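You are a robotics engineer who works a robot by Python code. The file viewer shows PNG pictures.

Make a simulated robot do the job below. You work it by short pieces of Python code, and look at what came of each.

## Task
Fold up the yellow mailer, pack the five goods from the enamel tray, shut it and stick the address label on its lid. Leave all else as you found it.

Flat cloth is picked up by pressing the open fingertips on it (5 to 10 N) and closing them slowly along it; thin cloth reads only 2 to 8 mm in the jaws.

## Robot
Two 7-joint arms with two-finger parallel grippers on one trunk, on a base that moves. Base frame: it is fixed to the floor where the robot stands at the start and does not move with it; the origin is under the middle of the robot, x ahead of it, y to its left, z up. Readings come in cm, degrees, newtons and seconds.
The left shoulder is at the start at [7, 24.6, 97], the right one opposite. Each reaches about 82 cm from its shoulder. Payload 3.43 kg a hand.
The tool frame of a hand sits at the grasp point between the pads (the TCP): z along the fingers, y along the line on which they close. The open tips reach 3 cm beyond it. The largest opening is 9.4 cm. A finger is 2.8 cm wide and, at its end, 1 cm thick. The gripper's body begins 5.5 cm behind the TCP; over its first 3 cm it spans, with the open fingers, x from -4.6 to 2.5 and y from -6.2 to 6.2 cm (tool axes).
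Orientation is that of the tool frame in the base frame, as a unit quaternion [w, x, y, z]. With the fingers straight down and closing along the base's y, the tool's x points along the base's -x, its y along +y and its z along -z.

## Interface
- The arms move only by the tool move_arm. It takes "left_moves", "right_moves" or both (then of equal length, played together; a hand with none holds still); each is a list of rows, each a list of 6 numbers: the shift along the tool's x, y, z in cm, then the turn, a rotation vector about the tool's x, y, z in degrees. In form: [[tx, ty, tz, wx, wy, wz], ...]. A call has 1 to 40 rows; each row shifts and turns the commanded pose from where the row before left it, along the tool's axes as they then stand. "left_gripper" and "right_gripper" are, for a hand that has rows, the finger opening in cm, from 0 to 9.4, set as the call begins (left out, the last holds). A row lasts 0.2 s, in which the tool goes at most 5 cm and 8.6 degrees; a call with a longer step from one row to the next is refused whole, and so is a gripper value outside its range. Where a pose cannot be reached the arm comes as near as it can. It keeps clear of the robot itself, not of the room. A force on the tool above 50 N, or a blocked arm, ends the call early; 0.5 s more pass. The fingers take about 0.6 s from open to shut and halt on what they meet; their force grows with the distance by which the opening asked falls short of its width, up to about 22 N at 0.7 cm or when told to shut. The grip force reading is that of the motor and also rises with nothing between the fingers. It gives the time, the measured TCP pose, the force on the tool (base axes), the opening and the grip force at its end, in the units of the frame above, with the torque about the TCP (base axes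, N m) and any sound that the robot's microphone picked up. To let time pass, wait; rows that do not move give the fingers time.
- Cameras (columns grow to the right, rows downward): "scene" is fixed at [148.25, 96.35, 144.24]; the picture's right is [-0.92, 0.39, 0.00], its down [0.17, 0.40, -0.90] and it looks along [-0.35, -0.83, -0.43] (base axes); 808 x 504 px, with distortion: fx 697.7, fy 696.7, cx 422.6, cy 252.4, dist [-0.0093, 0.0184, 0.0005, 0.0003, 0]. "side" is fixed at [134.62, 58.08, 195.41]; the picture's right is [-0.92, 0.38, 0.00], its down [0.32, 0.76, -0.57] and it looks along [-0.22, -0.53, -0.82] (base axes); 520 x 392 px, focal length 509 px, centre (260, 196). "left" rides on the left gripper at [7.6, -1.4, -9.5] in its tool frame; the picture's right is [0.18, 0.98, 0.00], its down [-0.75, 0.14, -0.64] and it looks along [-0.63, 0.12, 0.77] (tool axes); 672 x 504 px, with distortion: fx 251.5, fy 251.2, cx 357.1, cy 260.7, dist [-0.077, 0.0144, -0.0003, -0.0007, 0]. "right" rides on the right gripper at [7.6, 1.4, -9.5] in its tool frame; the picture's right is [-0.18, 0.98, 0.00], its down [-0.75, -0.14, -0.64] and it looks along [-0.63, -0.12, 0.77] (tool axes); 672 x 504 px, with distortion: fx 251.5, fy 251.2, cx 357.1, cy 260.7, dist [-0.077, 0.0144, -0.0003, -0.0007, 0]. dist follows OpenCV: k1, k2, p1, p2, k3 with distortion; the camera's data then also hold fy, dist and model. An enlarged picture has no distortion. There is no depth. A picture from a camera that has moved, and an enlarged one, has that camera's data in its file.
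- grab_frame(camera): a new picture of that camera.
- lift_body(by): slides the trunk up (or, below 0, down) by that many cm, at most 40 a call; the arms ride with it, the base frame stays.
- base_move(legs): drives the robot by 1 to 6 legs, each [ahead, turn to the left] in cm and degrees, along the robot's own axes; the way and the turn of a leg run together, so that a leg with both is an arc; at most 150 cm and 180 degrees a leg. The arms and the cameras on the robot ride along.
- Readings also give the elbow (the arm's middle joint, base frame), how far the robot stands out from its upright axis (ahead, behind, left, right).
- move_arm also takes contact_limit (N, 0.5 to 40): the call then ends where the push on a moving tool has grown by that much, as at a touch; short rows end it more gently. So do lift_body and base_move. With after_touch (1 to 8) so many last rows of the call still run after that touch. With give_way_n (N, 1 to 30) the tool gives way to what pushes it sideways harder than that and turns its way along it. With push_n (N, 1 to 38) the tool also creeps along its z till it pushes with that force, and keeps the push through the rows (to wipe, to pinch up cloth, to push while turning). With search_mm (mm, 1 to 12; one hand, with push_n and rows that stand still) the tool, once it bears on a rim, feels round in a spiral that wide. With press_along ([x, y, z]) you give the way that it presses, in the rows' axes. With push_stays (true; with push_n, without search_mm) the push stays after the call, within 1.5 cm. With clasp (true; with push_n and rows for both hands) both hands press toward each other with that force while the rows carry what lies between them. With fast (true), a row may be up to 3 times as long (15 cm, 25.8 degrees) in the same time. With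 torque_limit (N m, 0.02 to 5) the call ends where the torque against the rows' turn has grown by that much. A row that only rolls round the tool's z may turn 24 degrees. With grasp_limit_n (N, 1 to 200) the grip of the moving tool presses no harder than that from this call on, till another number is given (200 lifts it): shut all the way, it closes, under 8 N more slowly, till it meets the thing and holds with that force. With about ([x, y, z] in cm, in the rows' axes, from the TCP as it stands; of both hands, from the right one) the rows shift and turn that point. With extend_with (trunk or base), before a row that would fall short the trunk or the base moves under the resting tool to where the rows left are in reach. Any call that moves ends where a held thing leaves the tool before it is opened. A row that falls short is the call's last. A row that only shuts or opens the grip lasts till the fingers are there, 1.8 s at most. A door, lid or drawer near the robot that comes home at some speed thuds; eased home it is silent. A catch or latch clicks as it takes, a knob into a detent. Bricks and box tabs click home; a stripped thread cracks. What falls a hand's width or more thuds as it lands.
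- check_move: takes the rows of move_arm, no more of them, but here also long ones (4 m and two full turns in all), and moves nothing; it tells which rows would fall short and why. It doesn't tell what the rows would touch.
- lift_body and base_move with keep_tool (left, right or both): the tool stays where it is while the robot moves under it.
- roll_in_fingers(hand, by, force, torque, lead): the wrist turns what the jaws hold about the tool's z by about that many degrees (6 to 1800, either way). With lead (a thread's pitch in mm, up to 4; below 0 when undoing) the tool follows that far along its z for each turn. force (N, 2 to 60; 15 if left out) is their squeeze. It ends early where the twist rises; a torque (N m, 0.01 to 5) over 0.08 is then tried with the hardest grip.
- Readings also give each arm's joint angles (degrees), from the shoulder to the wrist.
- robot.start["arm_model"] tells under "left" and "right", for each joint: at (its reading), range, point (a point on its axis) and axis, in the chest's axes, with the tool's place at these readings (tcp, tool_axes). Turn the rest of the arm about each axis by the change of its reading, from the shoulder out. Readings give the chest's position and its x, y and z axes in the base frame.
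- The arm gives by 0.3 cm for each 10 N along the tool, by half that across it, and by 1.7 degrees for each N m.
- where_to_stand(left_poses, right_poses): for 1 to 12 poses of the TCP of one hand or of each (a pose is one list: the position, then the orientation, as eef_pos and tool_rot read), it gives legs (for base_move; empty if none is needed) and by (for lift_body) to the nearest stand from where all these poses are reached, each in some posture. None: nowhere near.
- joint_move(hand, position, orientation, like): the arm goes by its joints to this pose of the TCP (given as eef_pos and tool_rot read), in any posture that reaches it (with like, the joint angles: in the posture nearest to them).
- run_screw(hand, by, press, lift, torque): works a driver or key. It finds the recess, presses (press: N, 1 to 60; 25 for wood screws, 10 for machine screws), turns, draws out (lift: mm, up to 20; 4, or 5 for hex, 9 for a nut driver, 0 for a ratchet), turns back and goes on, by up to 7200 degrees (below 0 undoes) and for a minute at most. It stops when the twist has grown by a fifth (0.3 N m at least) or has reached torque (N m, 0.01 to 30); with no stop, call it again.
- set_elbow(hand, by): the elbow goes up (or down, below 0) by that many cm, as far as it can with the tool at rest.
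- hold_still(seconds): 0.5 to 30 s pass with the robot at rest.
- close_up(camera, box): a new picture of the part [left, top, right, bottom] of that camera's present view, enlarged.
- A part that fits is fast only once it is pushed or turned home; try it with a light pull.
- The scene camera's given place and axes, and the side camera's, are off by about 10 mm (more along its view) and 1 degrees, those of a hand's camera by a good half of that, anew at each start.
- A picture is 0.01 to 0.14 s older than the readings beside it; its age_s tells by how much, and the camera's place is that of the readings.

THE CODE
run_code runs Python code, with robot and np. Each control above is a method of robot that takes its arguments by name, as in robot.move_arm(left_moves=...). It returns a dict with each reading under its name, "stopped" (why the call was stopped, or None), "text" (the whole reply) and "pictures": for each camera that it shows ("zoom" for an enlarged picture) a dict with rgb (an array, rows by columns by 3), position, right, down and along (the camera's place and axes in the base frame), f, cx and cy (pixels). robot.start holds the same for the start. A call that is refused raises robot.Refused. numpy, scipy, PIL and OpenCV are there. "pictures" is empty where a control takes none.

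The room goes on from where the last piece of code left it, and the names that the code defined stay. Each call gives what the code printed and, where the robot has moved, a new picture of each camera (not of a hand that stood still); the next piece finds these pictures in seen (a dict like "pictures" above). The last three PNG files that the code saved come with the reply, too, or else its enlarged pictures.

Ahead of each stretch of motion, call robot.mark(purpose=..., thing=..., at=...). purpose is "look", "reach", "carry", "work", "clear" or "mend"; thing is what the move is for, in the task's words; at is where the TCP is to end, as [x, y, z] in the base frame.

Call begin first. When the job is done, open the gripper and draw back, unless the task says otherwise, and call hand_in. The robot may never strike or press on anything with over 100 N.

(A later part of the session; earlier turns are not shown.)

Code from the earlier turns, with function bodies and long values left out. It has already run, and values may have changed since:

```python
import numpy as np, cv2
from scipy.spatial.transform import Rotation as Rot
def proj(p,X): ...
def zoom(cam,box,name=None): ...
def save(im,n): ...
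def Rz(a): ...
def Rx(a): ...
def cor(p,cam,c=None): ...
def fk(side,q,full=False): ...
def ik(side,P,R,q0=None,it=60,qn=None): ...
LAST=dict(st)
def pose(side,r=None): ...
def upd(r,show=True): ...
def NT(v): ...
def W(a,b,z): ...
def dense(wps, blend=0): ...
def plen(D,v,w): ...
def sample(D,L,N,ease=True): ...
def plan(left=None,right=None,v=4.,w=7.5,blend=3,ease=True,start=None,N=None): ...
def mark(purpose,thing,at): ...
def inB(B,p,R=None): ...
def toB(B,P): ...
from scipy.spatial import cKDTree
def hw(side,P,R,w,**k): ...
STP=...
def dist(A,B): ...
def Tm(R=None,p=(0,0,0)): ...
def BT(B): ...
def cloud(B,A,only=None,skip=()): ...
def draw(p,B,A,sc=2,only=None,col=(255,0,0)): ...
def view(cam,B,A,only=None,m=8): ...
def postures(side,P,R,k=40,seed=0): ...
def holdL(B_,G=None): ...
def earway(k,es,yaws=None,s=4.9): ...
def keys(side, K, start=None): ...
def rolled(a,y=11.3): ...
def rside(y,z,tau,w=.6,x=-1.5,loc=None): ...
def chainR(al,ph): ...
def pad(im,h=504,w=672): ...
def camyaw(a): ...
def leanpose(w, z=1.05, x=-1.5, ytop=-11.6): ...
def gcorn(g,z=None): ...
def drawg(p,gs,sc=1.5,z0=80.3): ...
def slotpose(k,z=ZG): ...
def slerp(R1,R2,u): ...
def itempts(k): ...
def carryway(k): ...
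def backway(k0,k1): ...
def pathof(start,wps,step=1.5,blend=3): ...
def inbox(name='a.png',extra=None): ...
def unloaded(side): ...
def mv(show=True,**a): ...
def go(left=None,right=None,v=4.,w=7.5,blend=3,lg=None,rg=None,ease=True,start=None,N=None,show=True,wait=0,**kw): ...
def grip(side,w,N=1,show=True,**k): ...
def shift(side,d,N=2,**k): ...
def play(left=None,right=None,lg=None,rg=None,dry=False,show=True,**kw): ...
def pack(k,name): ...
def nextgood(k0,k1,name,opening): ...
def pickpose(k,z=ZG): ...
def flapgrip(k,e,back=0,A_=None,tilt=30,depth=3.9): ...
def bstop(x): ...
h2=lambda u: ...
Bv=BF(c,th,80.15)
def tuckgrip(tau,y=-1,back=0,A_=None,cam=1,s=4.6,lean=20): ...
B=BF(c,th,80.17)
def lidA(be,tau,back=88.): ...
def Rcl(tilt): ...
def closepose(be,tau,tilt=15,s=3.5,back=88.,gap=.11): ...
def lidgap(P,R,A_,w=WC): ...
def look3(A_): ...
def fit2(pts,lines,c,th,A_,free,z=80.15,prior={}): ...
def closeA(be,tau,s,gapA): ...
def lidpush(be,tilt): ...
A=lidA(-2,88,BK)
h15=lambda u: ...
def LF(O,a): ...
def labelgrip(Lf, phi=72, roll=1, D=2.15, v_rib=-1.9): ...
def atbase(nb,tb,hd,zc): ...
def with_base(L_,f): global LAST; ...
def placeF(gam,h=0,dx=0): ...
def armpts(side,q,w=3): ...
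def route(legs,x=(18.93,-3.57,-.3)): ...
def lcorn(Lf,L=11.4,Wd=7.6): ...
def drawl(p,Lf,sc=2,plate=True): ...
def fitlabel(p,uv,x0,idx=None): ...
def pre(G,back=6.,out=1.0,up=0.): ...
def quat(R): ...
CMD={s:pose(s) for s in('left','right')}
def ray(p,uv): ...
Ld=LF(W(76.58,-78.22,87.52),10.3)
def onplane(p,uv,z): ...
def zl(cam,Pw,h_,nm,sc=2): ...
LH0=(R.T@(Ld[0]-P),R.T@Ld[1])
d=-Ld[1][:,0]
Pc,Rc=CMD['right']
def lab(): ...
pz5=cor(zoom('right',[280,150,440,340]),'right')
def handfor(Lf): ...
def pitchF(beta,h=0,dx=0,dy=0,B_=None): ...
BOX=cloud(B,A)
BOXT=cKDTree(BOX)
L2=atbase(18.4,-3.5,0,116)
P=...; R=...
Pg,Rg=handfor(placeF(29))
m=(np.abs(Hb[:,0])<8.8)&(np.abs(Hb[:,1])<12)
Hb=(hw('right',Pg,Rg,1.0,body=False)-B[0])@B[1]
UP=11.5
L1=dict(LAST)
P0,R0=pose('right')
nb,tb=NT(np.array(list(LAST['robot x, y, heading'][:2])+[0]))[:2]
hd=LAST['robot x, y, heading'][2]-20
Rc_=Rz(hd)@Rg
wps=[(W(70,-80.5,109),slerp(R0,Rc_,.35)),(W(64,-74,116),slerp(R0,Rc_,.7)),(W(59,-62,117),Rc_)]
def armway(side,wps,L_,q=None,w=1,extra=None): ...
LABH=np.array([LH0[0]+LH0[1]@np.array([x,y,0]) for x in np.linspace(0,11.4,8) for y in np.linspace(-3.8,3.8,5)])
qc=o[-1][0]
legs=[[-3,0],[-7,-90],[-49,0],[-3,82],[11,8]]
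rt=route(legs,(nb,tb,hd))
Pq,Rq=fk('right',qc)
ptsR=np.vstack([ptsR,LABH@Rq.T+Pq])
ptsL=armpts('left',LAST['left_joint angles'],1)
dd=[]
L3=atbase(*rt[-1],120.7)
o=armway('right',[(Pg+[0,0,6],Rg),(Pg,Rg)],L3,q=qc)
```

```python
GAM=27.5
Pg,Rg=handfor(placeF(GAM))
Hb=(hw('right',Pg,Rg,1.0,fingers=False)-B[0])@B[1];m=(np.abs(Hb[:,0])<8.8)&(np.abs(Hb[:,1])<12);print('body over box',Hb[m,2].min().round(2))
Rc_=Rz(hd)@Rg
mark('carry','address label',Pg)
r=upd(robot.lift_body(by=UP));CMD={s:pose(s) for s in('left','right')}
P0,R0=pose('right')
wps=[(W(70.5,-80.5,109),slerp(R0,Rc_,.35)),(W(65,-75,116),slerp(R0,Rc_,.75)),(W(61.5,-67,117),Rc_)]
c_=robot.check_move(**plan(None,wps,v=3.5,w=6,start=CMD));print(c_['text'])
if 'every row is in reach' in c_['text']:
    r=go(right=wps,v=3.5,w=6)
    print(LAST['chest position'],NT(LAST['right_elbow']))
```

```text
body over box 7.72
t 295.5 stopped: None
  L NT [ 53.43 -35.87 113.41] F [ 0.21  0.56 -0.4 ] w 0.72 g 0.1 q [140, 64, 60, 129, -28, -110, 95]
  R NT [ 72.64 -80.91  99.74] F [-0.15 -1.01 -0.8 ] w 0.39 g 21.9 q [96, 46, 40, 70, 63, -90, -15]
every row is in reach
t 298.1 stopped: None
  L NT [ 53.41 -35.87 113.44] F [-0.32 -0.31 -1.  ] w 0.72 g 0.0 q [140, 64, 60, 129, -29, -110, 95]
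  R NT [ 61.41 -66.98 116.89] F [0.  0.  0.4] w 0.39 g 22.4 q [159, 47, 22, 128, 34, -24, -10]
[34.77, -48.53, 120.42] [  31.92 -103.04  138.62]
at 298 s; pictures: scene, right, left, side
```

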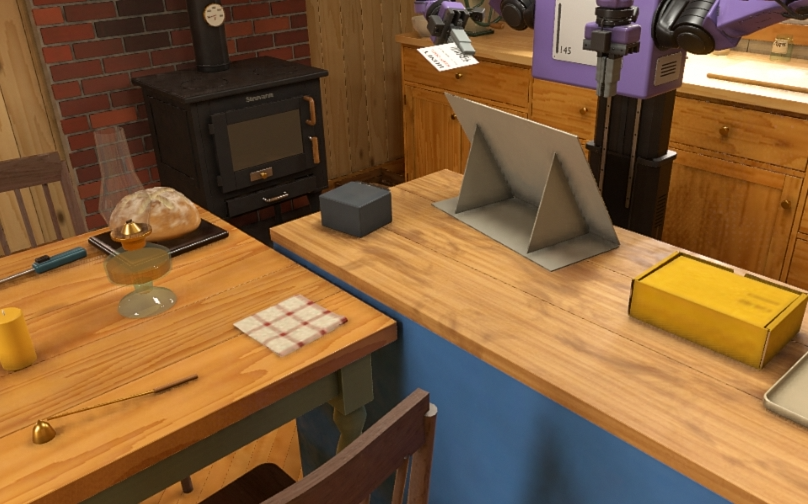

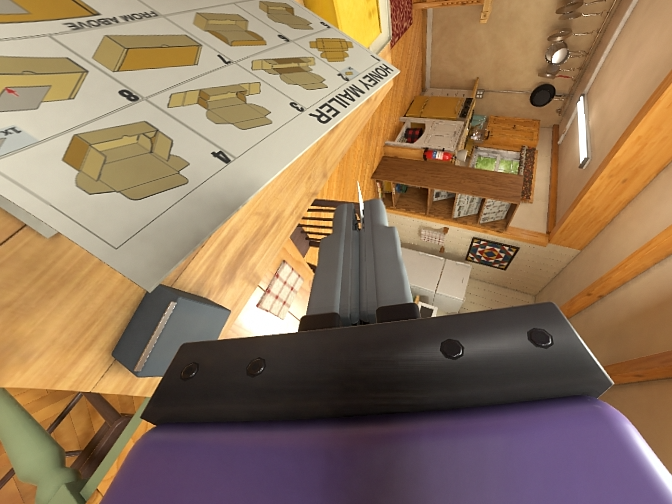

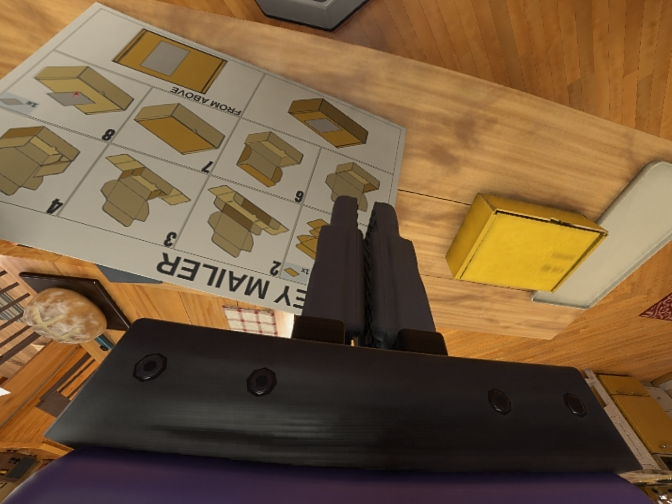

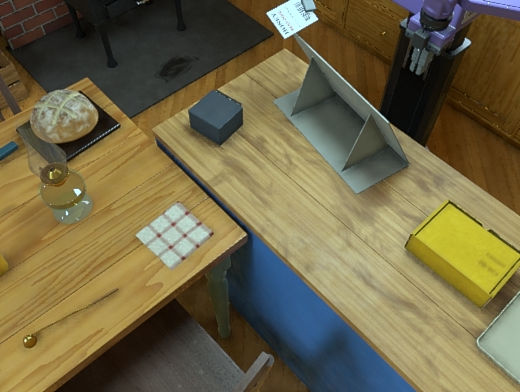

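```python
z=zoom('left',[95,10,255,130]);save(cv2.resize(z['rgb'][::-1,::-1].copy(),None,fx=1.8,fy=1.8,interpolation=cv2.INTER_CUBIC),'a.png')
z=zoom('left',[0,50,150,150]);save(cv2.resize(z['rgb'][::-1,::-1].copy(),None,fx=1.8,fy=1.8,interpolation=cv2.INTER_CUBIC),'b.png')
nb,tb=NT(np.array(list(LAST['robot x, y, heading'][:2])+[0]))[:2];hd=LAST['robot x, y, heading'][2]-20
legs=[[-3,0],[-7,-90],[-48,0],[-3,83],[10.5,8]]
rt=route(legs,(nb,tb,hd));print(rt[11::12].round(1))
qc=np.array(LAST['right_joint angles']);ptsR=armpts('right',qc,1);Pq,Rq=fk('right',qc);ptsR=np.vstack([ptsR,LABH@Rq.T+Pq]);ptsL=armpts('left',LAST['left_joint angles'],1)
dd=[];ext=[]
for n_,t_,h_ in rt:
    Rr=Rz(20+h_);cpp=W(n_,t_,120.5);a_=ptsR@Rr.T+cpp;b_=ptsL@Rr.T+cpp;dd.append((dist(a_,STP),dist(b_,STP)));al=np.vstack([a_,b_])@Rz(20);ext.append([al[:,0].min(),al[:,1].min(),al[:,1].max()])
print(np.min(dd,0),np.min(ext,0),np.max(ext,0))
```

```text
[[ 13.  -57.   -1. ]
 [  8.6 -52.5 -91. ]
 [  9.5  -4.5 -91. ]
 [  7.7  -2.4  -8. ]
 [ 18.1  -3.1   0. ]]
[7.87 8.81] [ -41.77 -111.72  -53.85] [ 19.96 -52.88  51.66]
at 298 s; pictures: a.png, b.png
```

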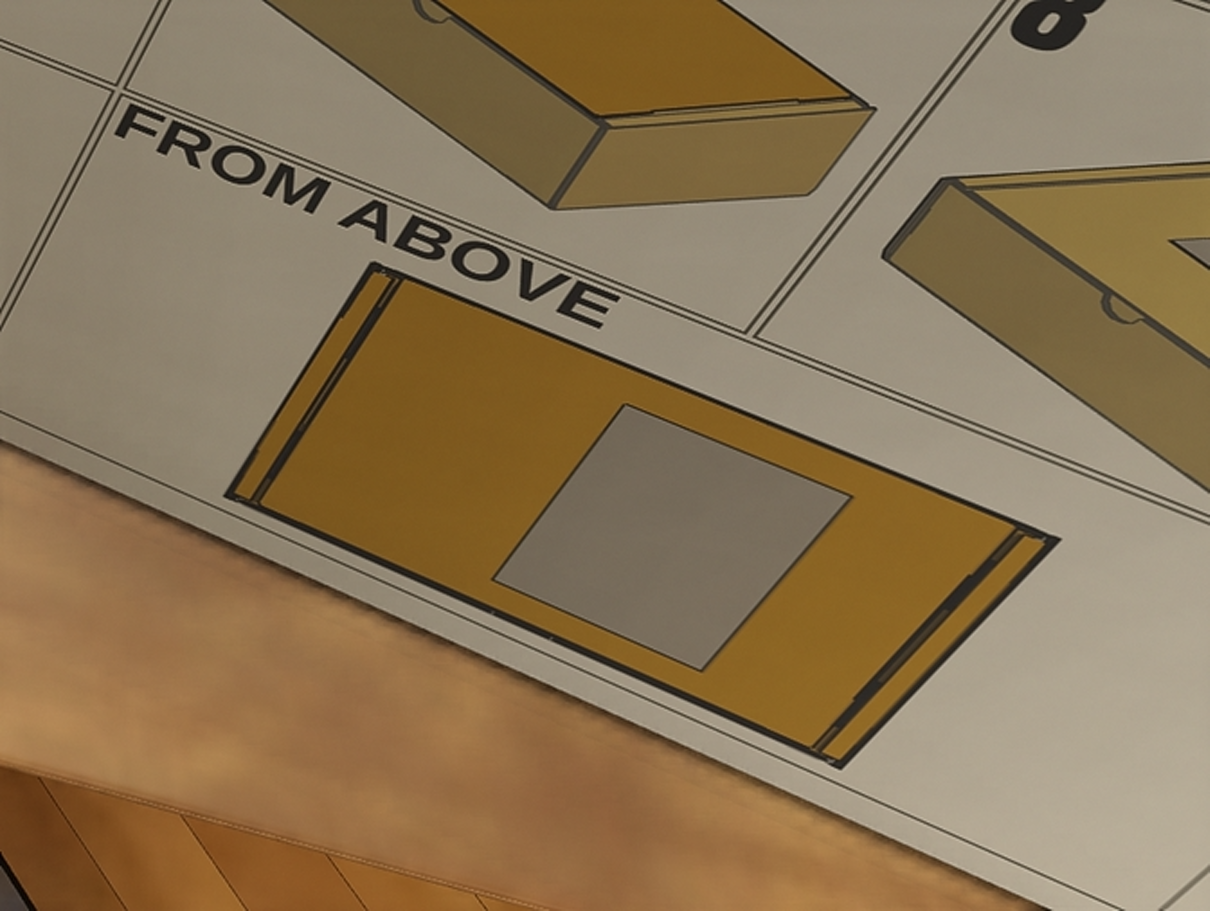

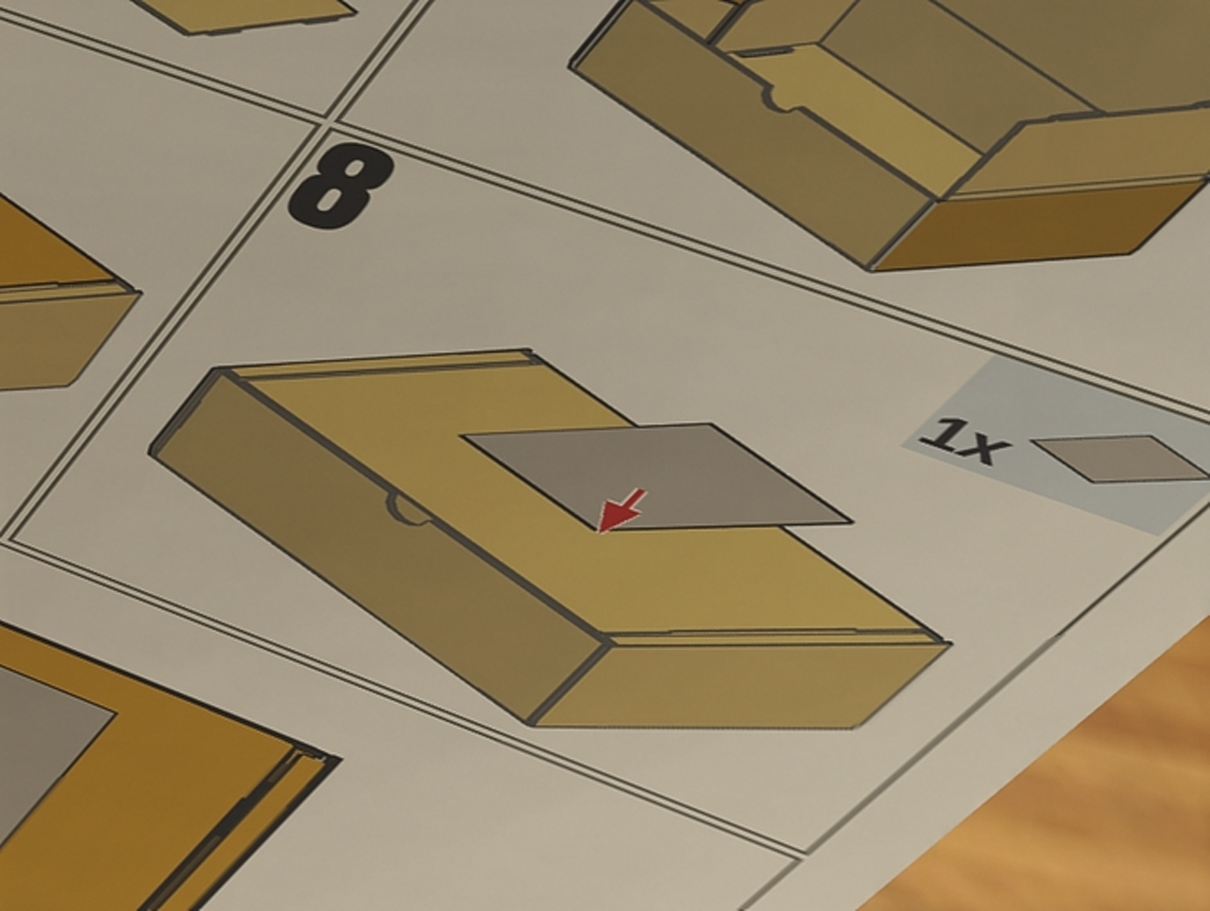

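```python
mark('carry','address label',Pg)
r=upd(robot.base_move(legs=legs));CMD={s:pose(s) for s in('left','right')}
print(NT(np.array(list(LAST['robot x, y, heading'][:2])+[0])),LAST['robot x, y, heading'][2]-20,NT(LAST['chest position']),LAST['chest axes'])
pl=cor(robot.grab_frame(camera='left')['pictures']['left'],'left');uvb=proj(pl,BOX[::20]);print(uvb.min(0),uvb.max(0))
v1=view('left',Bv,A,m=10);save(draw(v1,Bv,A,sc=2,only=['lid','s1R','s1L','front','base']),'a.png')
v2=view('right',Bv,A,m=10);save(draw(v2,Bv,A,sc=2,only=['lid','s1R','s1L','front','base']),'b.png')
```

```text
t 310.4 stopped: None
  L NT [ 57.17  16.29 113.48] F [0.54 0.02 0.1 ] w 0.72 g 0.2 q [140, 64, 60, 129, -29, -110, 95]
  R NT [ 64.44 -14.87 116.97] F [-0.04 -0.41  0.2 ] w 0.39 g 22.4 q [159, 47, 22, 128, 34, -24, -10]
[19.26 -4.59  0.  ] -1.6000000000000014 [ 19.33  -4.67 120.48] [[0.9502, 0.3118, -0.0007], [-0.3118, 0.9502, 0.0], [0.0006, 0.0002, 1.0]]
[133.79 113.93] [313.47 239.  ]
at 310 s; pictures: scene, right, left, side, a.png, b.png
```

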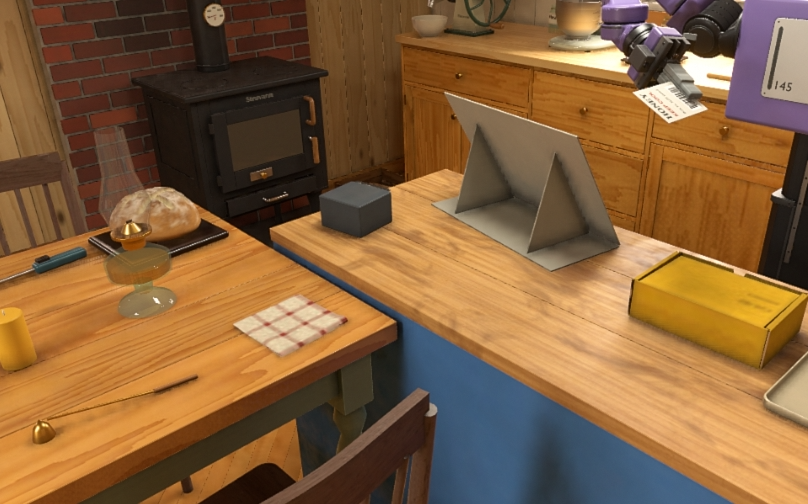

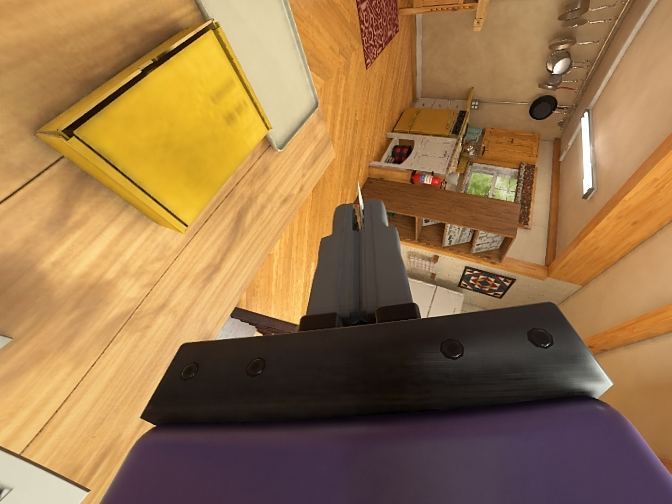

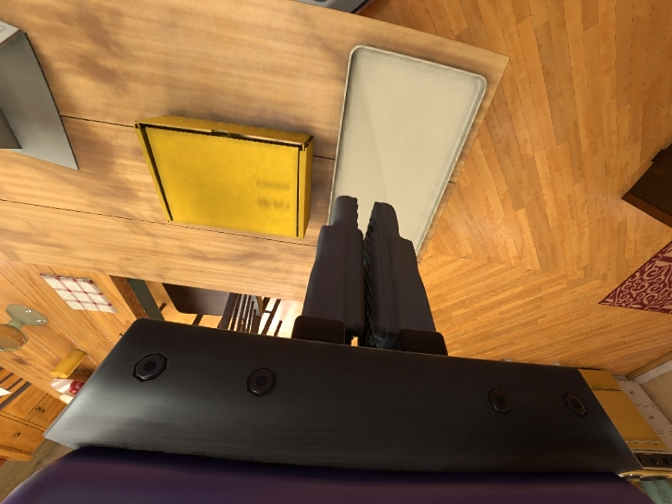

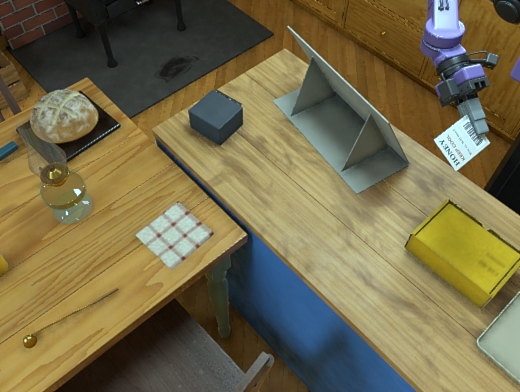

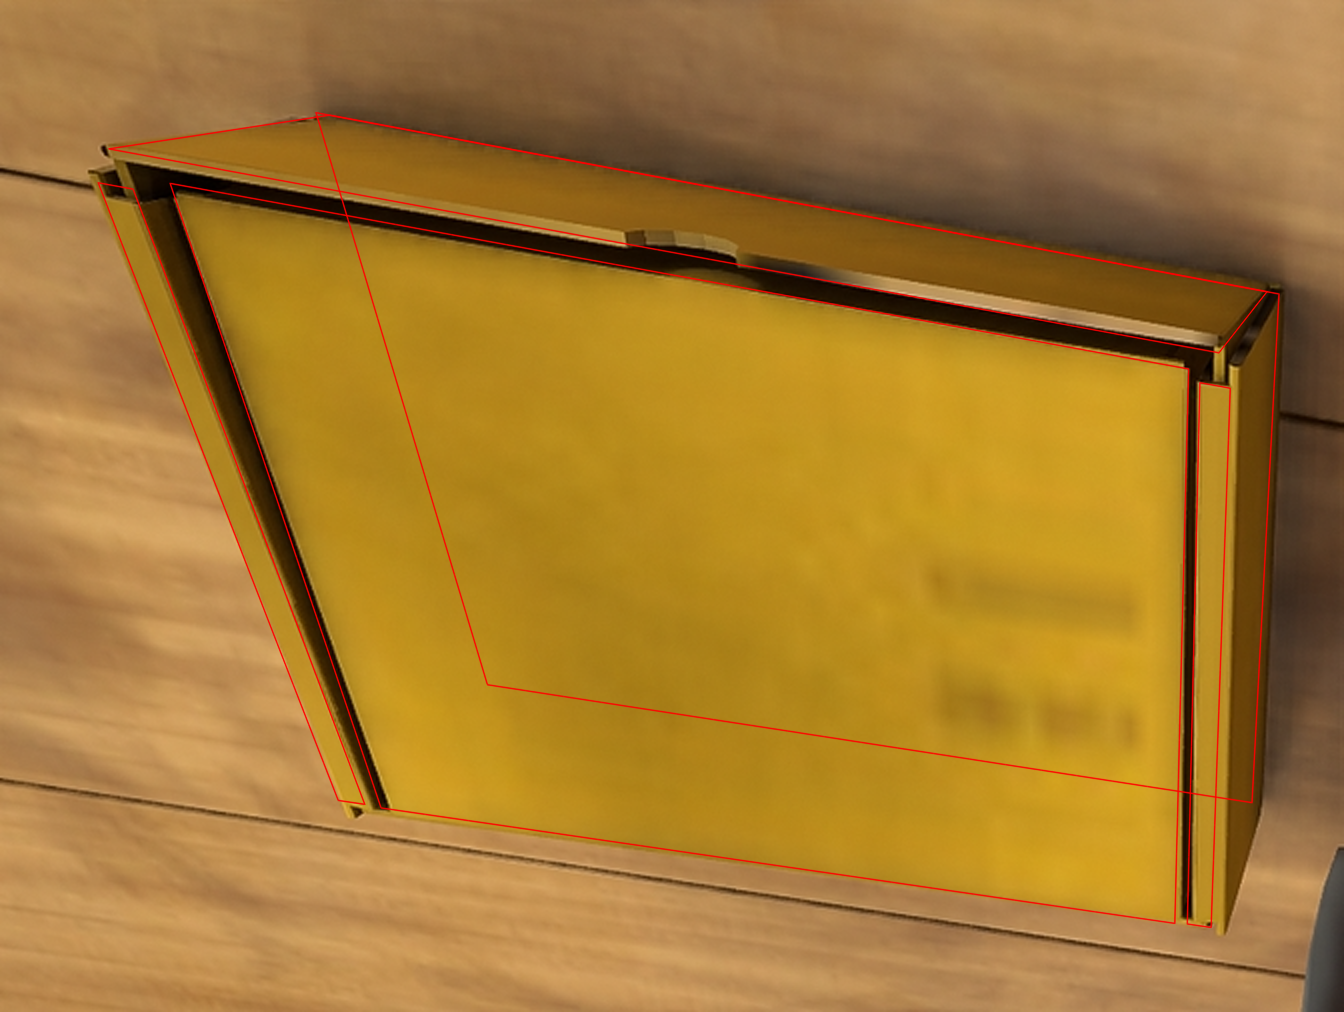

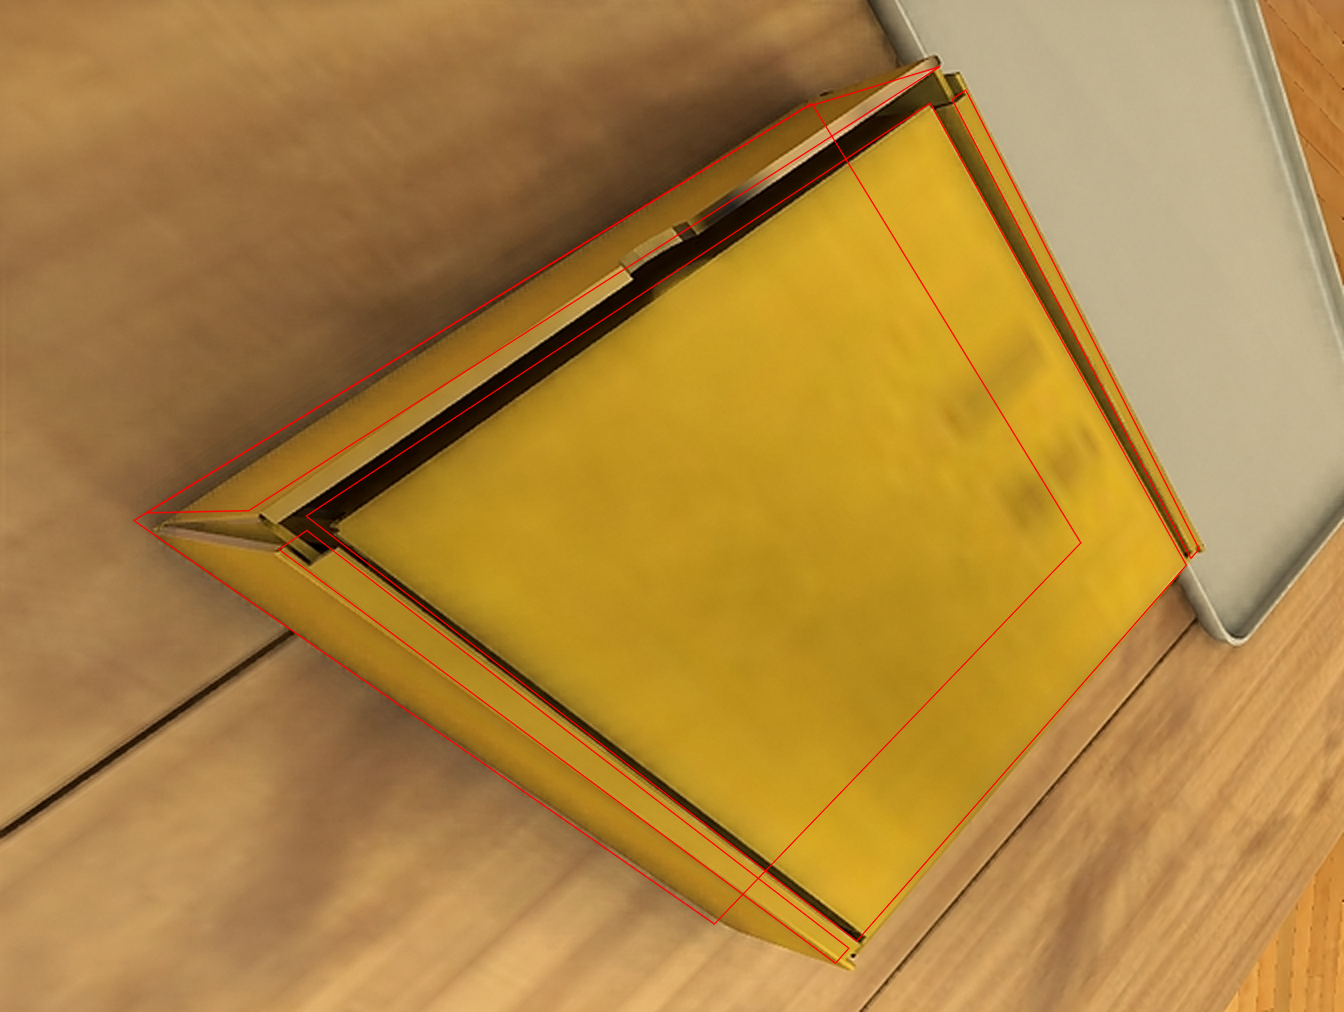

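```python
def tri2(p1,u1,p2,u2):
    o1=p1['position'];d1=ray(p1,u1);o2=p2['position'];d2=ray(p2,u2)
    s=np.linalg.lstsq(np.c_[d1,-d2],o2-o1,rcond=None)[0];a_,b_=o1+d1*s[0],o2+d2*s[1];return (a_+b_)/2,np.linalg.norm(a_-b_)
uL=h2(np.array([(176,196),(1187,364),(1181,922),(390,809)],float));uR=h2(np.array([(340,527),(930,106),(1186,566),(866,936)],float))
LC=[]
for a_,b_ in zip(uL,uR):
    p_,e=tri2(v1,a_,v2,b_);LC.append(p_);print(toB(B,p_).round(2),round(e,2))
print(A, toB(B,Bv[0]))
zs=zl('side',inB(lab(),[5,0,0]),40,None);save(drawl(zs,lab(),sc=2,plate=False),'a.png')
zc=zl('scene',inB(lab(),[5,0,0]),45,None);save(drawl(zc,lab(),sc=1.5,plate=False),'b.png')
print(((proj(zs,lcorn(lab()))+.5)*2-.5).round(0),((proj(zc,lcorn(lab()))+.5)*1.5-.5).round(0))
```

```text
[ -7.   -10.11   6.68] 0.19
[-7.27 10.27  6.42] 0.14
[ 7.42 10.44  6.76] 0.07
[  7.29 -10.01   7.08] 0.12
{'front': 86.5, 'back': 91.0, 'lid': 91.0, 'tuck': 88, 'eFL': 90, 'eFR': 90, 'eBL': 90, 'eBR': 90, 'sL': 90, 's1L': 90, 's2L': 90, 'sR': 90, 's1R': 90, 's2R': 90, 'dL': 88, 'dR': 86} [ 0.    0.   -0.02]
[[566. 132.]
 [774. 426.]
 [443. 708.]
 [226. 402.]] [[602. 216.]
 [899. 457.]
 [573. 577.]
 [266. 318.]]
at 310 s; pictures: a.png, b.png
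```

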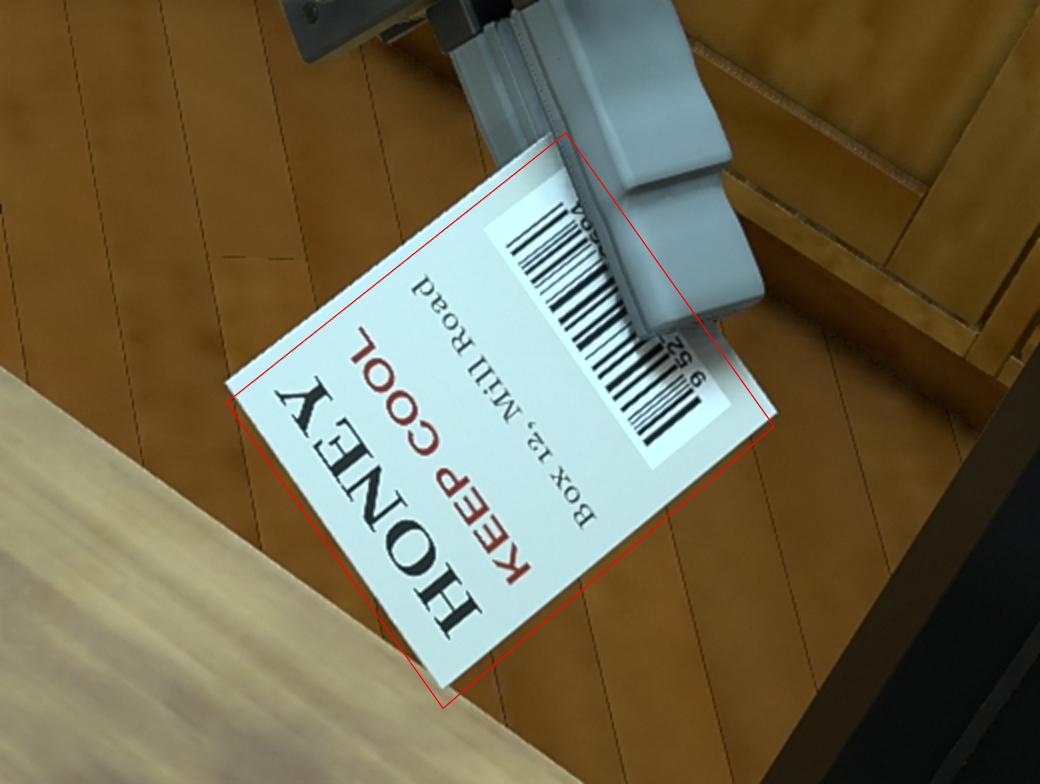

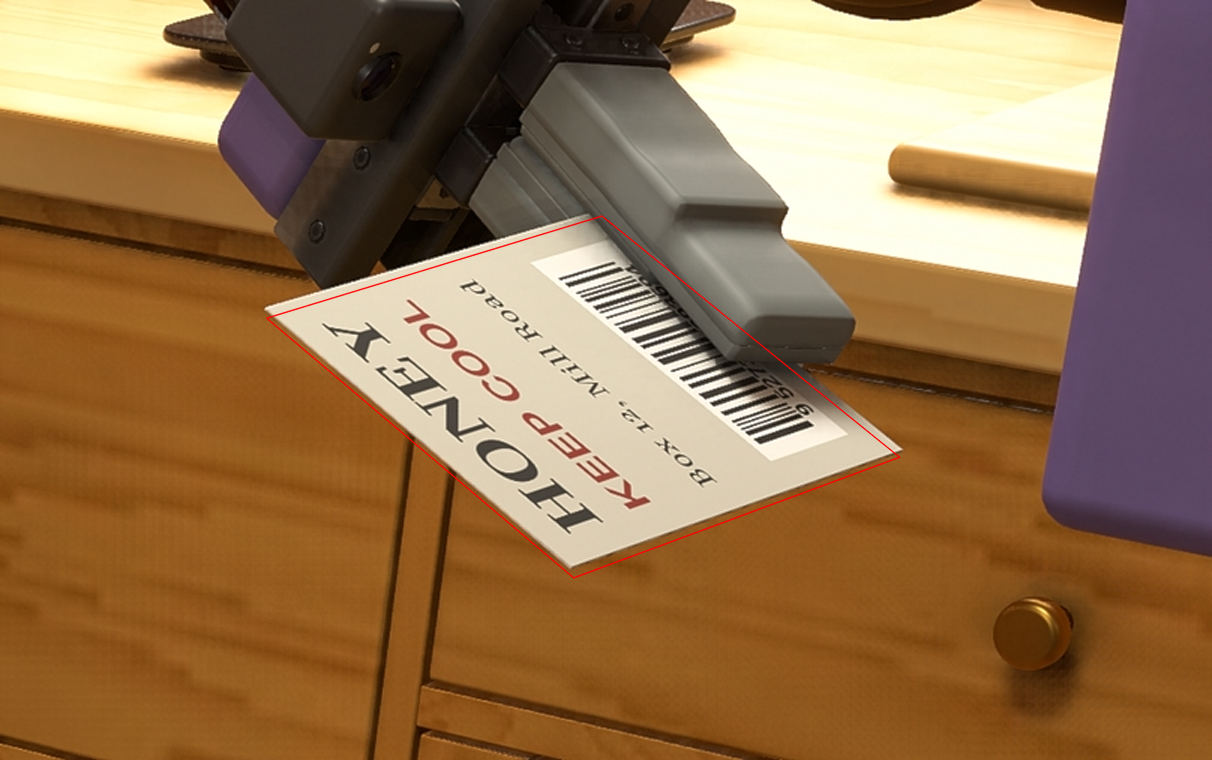

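```python
Ry=lambda a:Rot.from_euler('y',a,degrees=True).as_matrix()
TL=BT(B)@Tm(p=(0.12,0.13,6.75))@Tm(Rz(0.3))@Tm(Ry(-1.46));LID=(TL[:3,3],TL[:3,:3])
def lidF(gam,h=0,dx=0,dy=0):
    T=TL@Tm(p=(-5.7+dx,-2+3.8+dy,0.04+h))@Tm(Rx(-gam))@Tm(p=(0,-3.8,0));return T[:3,3],T[:3,:3]
GAM=31
Pg,Rg=handfor(lidF(GAM));Ph,Rh=handfor(lidF(GAM,1.2))
Hb=(hw('right',Pg,Rg,1.0,fingers=False)-B[0])@B[1];m=(np.abs(Hb[:,0])<8.8)&(np.abs(Hb[:,1])<12);print('body over box',Hb[m,2].min().round(2))
Hl=(hw('right',Pg,Rg,1.0,body=False)-LID[0])@LID[1];print('fingers over lid',Hl[:,2].min().round(2))
RLp=camyaw(180);PIN=inB(LID,[0.8,1.8+0.45,0.4])+[0,0,3]
print('pin',NT(PIN),'hands apart',dist(hw('left',PIN,RLp,.7),hw('right',Pg,Rg,1.0)))
wR=[(Ph+[0,0,9],Rh),(Ph,Rh)];wL=[(PIN+W(-1,3,12)-W(0,0,0),RLp),(PIN+[0,0,4.5],RLp)]
for s,wp in(('right',wR),('left',wL)):
    o=armway(s,wp,LAST)
    for q,ep,d_,p in o[::3]+o[-1:]:print(s,np.round(q).astype(int).tolist(),'%.1f'%ep,'stand %.1f'%d_,p.round(0))
print(robot.check_move(**plan(wL,wR,v=3,w=5,start=CMD))['text'])
```

```text
body over box 7.97
fingers over lid 0.02
pin [69.67  0.97 90.34] hands apart 3.118831335930273
right [155, 47, 25, 128, 33, -21, -13] 0.0 stand 12.6 [ 65. -14. 115.]
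right [139, 48, 34, 129, 32, -10, -24] 0.0 stand 11.8 [ 64. -11. 110.]
right [121, 48, 46, 128, 27, 0, -33] 0.0 stand 11.0 [ 63.  -8. 106.]
right [104, 45, 56, 125, 20, 8, -38] 0.0 stand 10.7 [ 63.  -5. 100.]
right [89, 45, 61, 120, 12, 9, -41] 0.0 stand 8.5 [63. -4. 95.]
right [80, 44, 65, 115, 8, 8, -43] 0.0 stand 6.8 [63. -4. 91.]
left [137, 61, 61, 127, -32, -107, 94] 0.0 stand 44.1 [ 58.  15. 112.]
left [129, 52, 62, 121, -38, -98, 92] 0.0 stand 39.5 [ 61.  12. 109.]
left [122, 43, 62, 113, -43, -92, 91] 0.0 stand 35.3 [ 65.   8. 106.]
left [116, 34, 63, 104, -46, -88, 90] 0.0 stand 31.5 [ 68.   5. 103.]
left [109, 27, 62, 98, -51, -83, 89] 0.0 stand 28.5 [69.  2. 98.]
left [105, 24, 62, 94, -55, -80, 89] 0.0 stand 27.0 [70.  1. 95.]
every row is in reach
at 310 s; pictures: scene, side
```

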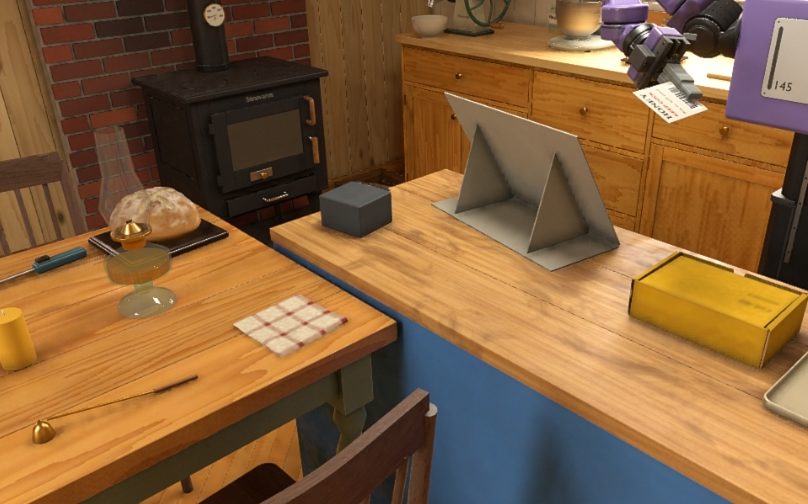

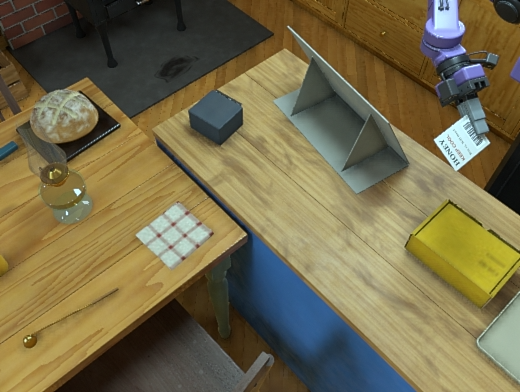

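```python
mark('carry','address label',Pg)
r=go(left=wL,right=wR,v=2.8,w=5)
print(NT(Ph),NT(LAST['right_elbow']),np.degrees(Rot.from_matrix(Rh.T@pose('right')[1]).as_rotvec()).round(1))
def lidview(nm=('a.png','b.png','c.png'),Lf=None,tgt=True):
    Lf=lab() if Lf is None else Lf;out=[]
    for cam,n_,sc in zip(('left','side','scene'),nm,(2,2,1.5)):
        p0=cor(robot.grab_frame(camera=cam)['pictures'][cam],cam)
        pts=np.array([inB(LID,[x,y,z]) for x in(-8,8) for y in(-8,4) for z in(0,3)]);uv=proj(p0,pts);hh,ww=p0['rgb'].shape[:2]
        lo=np.maximum(uv.min(0),0);hi=np.minimum(uv.max(0),[ww,hh]);z=cor(zoom(cam,[lo[0],lo[1],hi[0],hi[1]]),cam);out.append(z)
        im=drawl(z,Lf,sc=sc,plate=False) if Lf is not False else cv2.resize(z['rgb'],None,fx=sc,fy=sc,interpolation=cv2.INTER_CUBIC)
        if tgt:
            for C_ in(lcorn(lidF(0)),np.array([inB(LID,q) for q in([-7.25,-10.2,0],[-7.25,10.2,0],[7.25,10.2,0],[7.25,-10.2,0])])):
                u=(proj(z,C_)+.5)*sc-.5;cv2.polylines(im,[np.round(u*16).astype(np.int32)],True,(0,90,255),1,cv2.LINE_AA,4)
        save(im,n_)
    return out
V6=lidview()
```

```text
t 313.3 stopped: None
  L NT [69.66  1.28 94.88] F [-0.11 -0.6  -0.1 ] w 0.72 g 0.0 q [105, 24, 61, 94, -54, -80, 88]
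  R NT [63.1  -4.32 90.85] F [ 0.09 -0.03 -0.1 ] w 0.39 g 21.7 q [79, 44, 65, 114, 6, 8, -40]
[62.86 -4.49 90.96] [ 46.92 -47.97 114.91] [-0.3 -0.3  0.2]
at 313 s; pictures: scene, right, left, side, a.png, b.png, c.png
```

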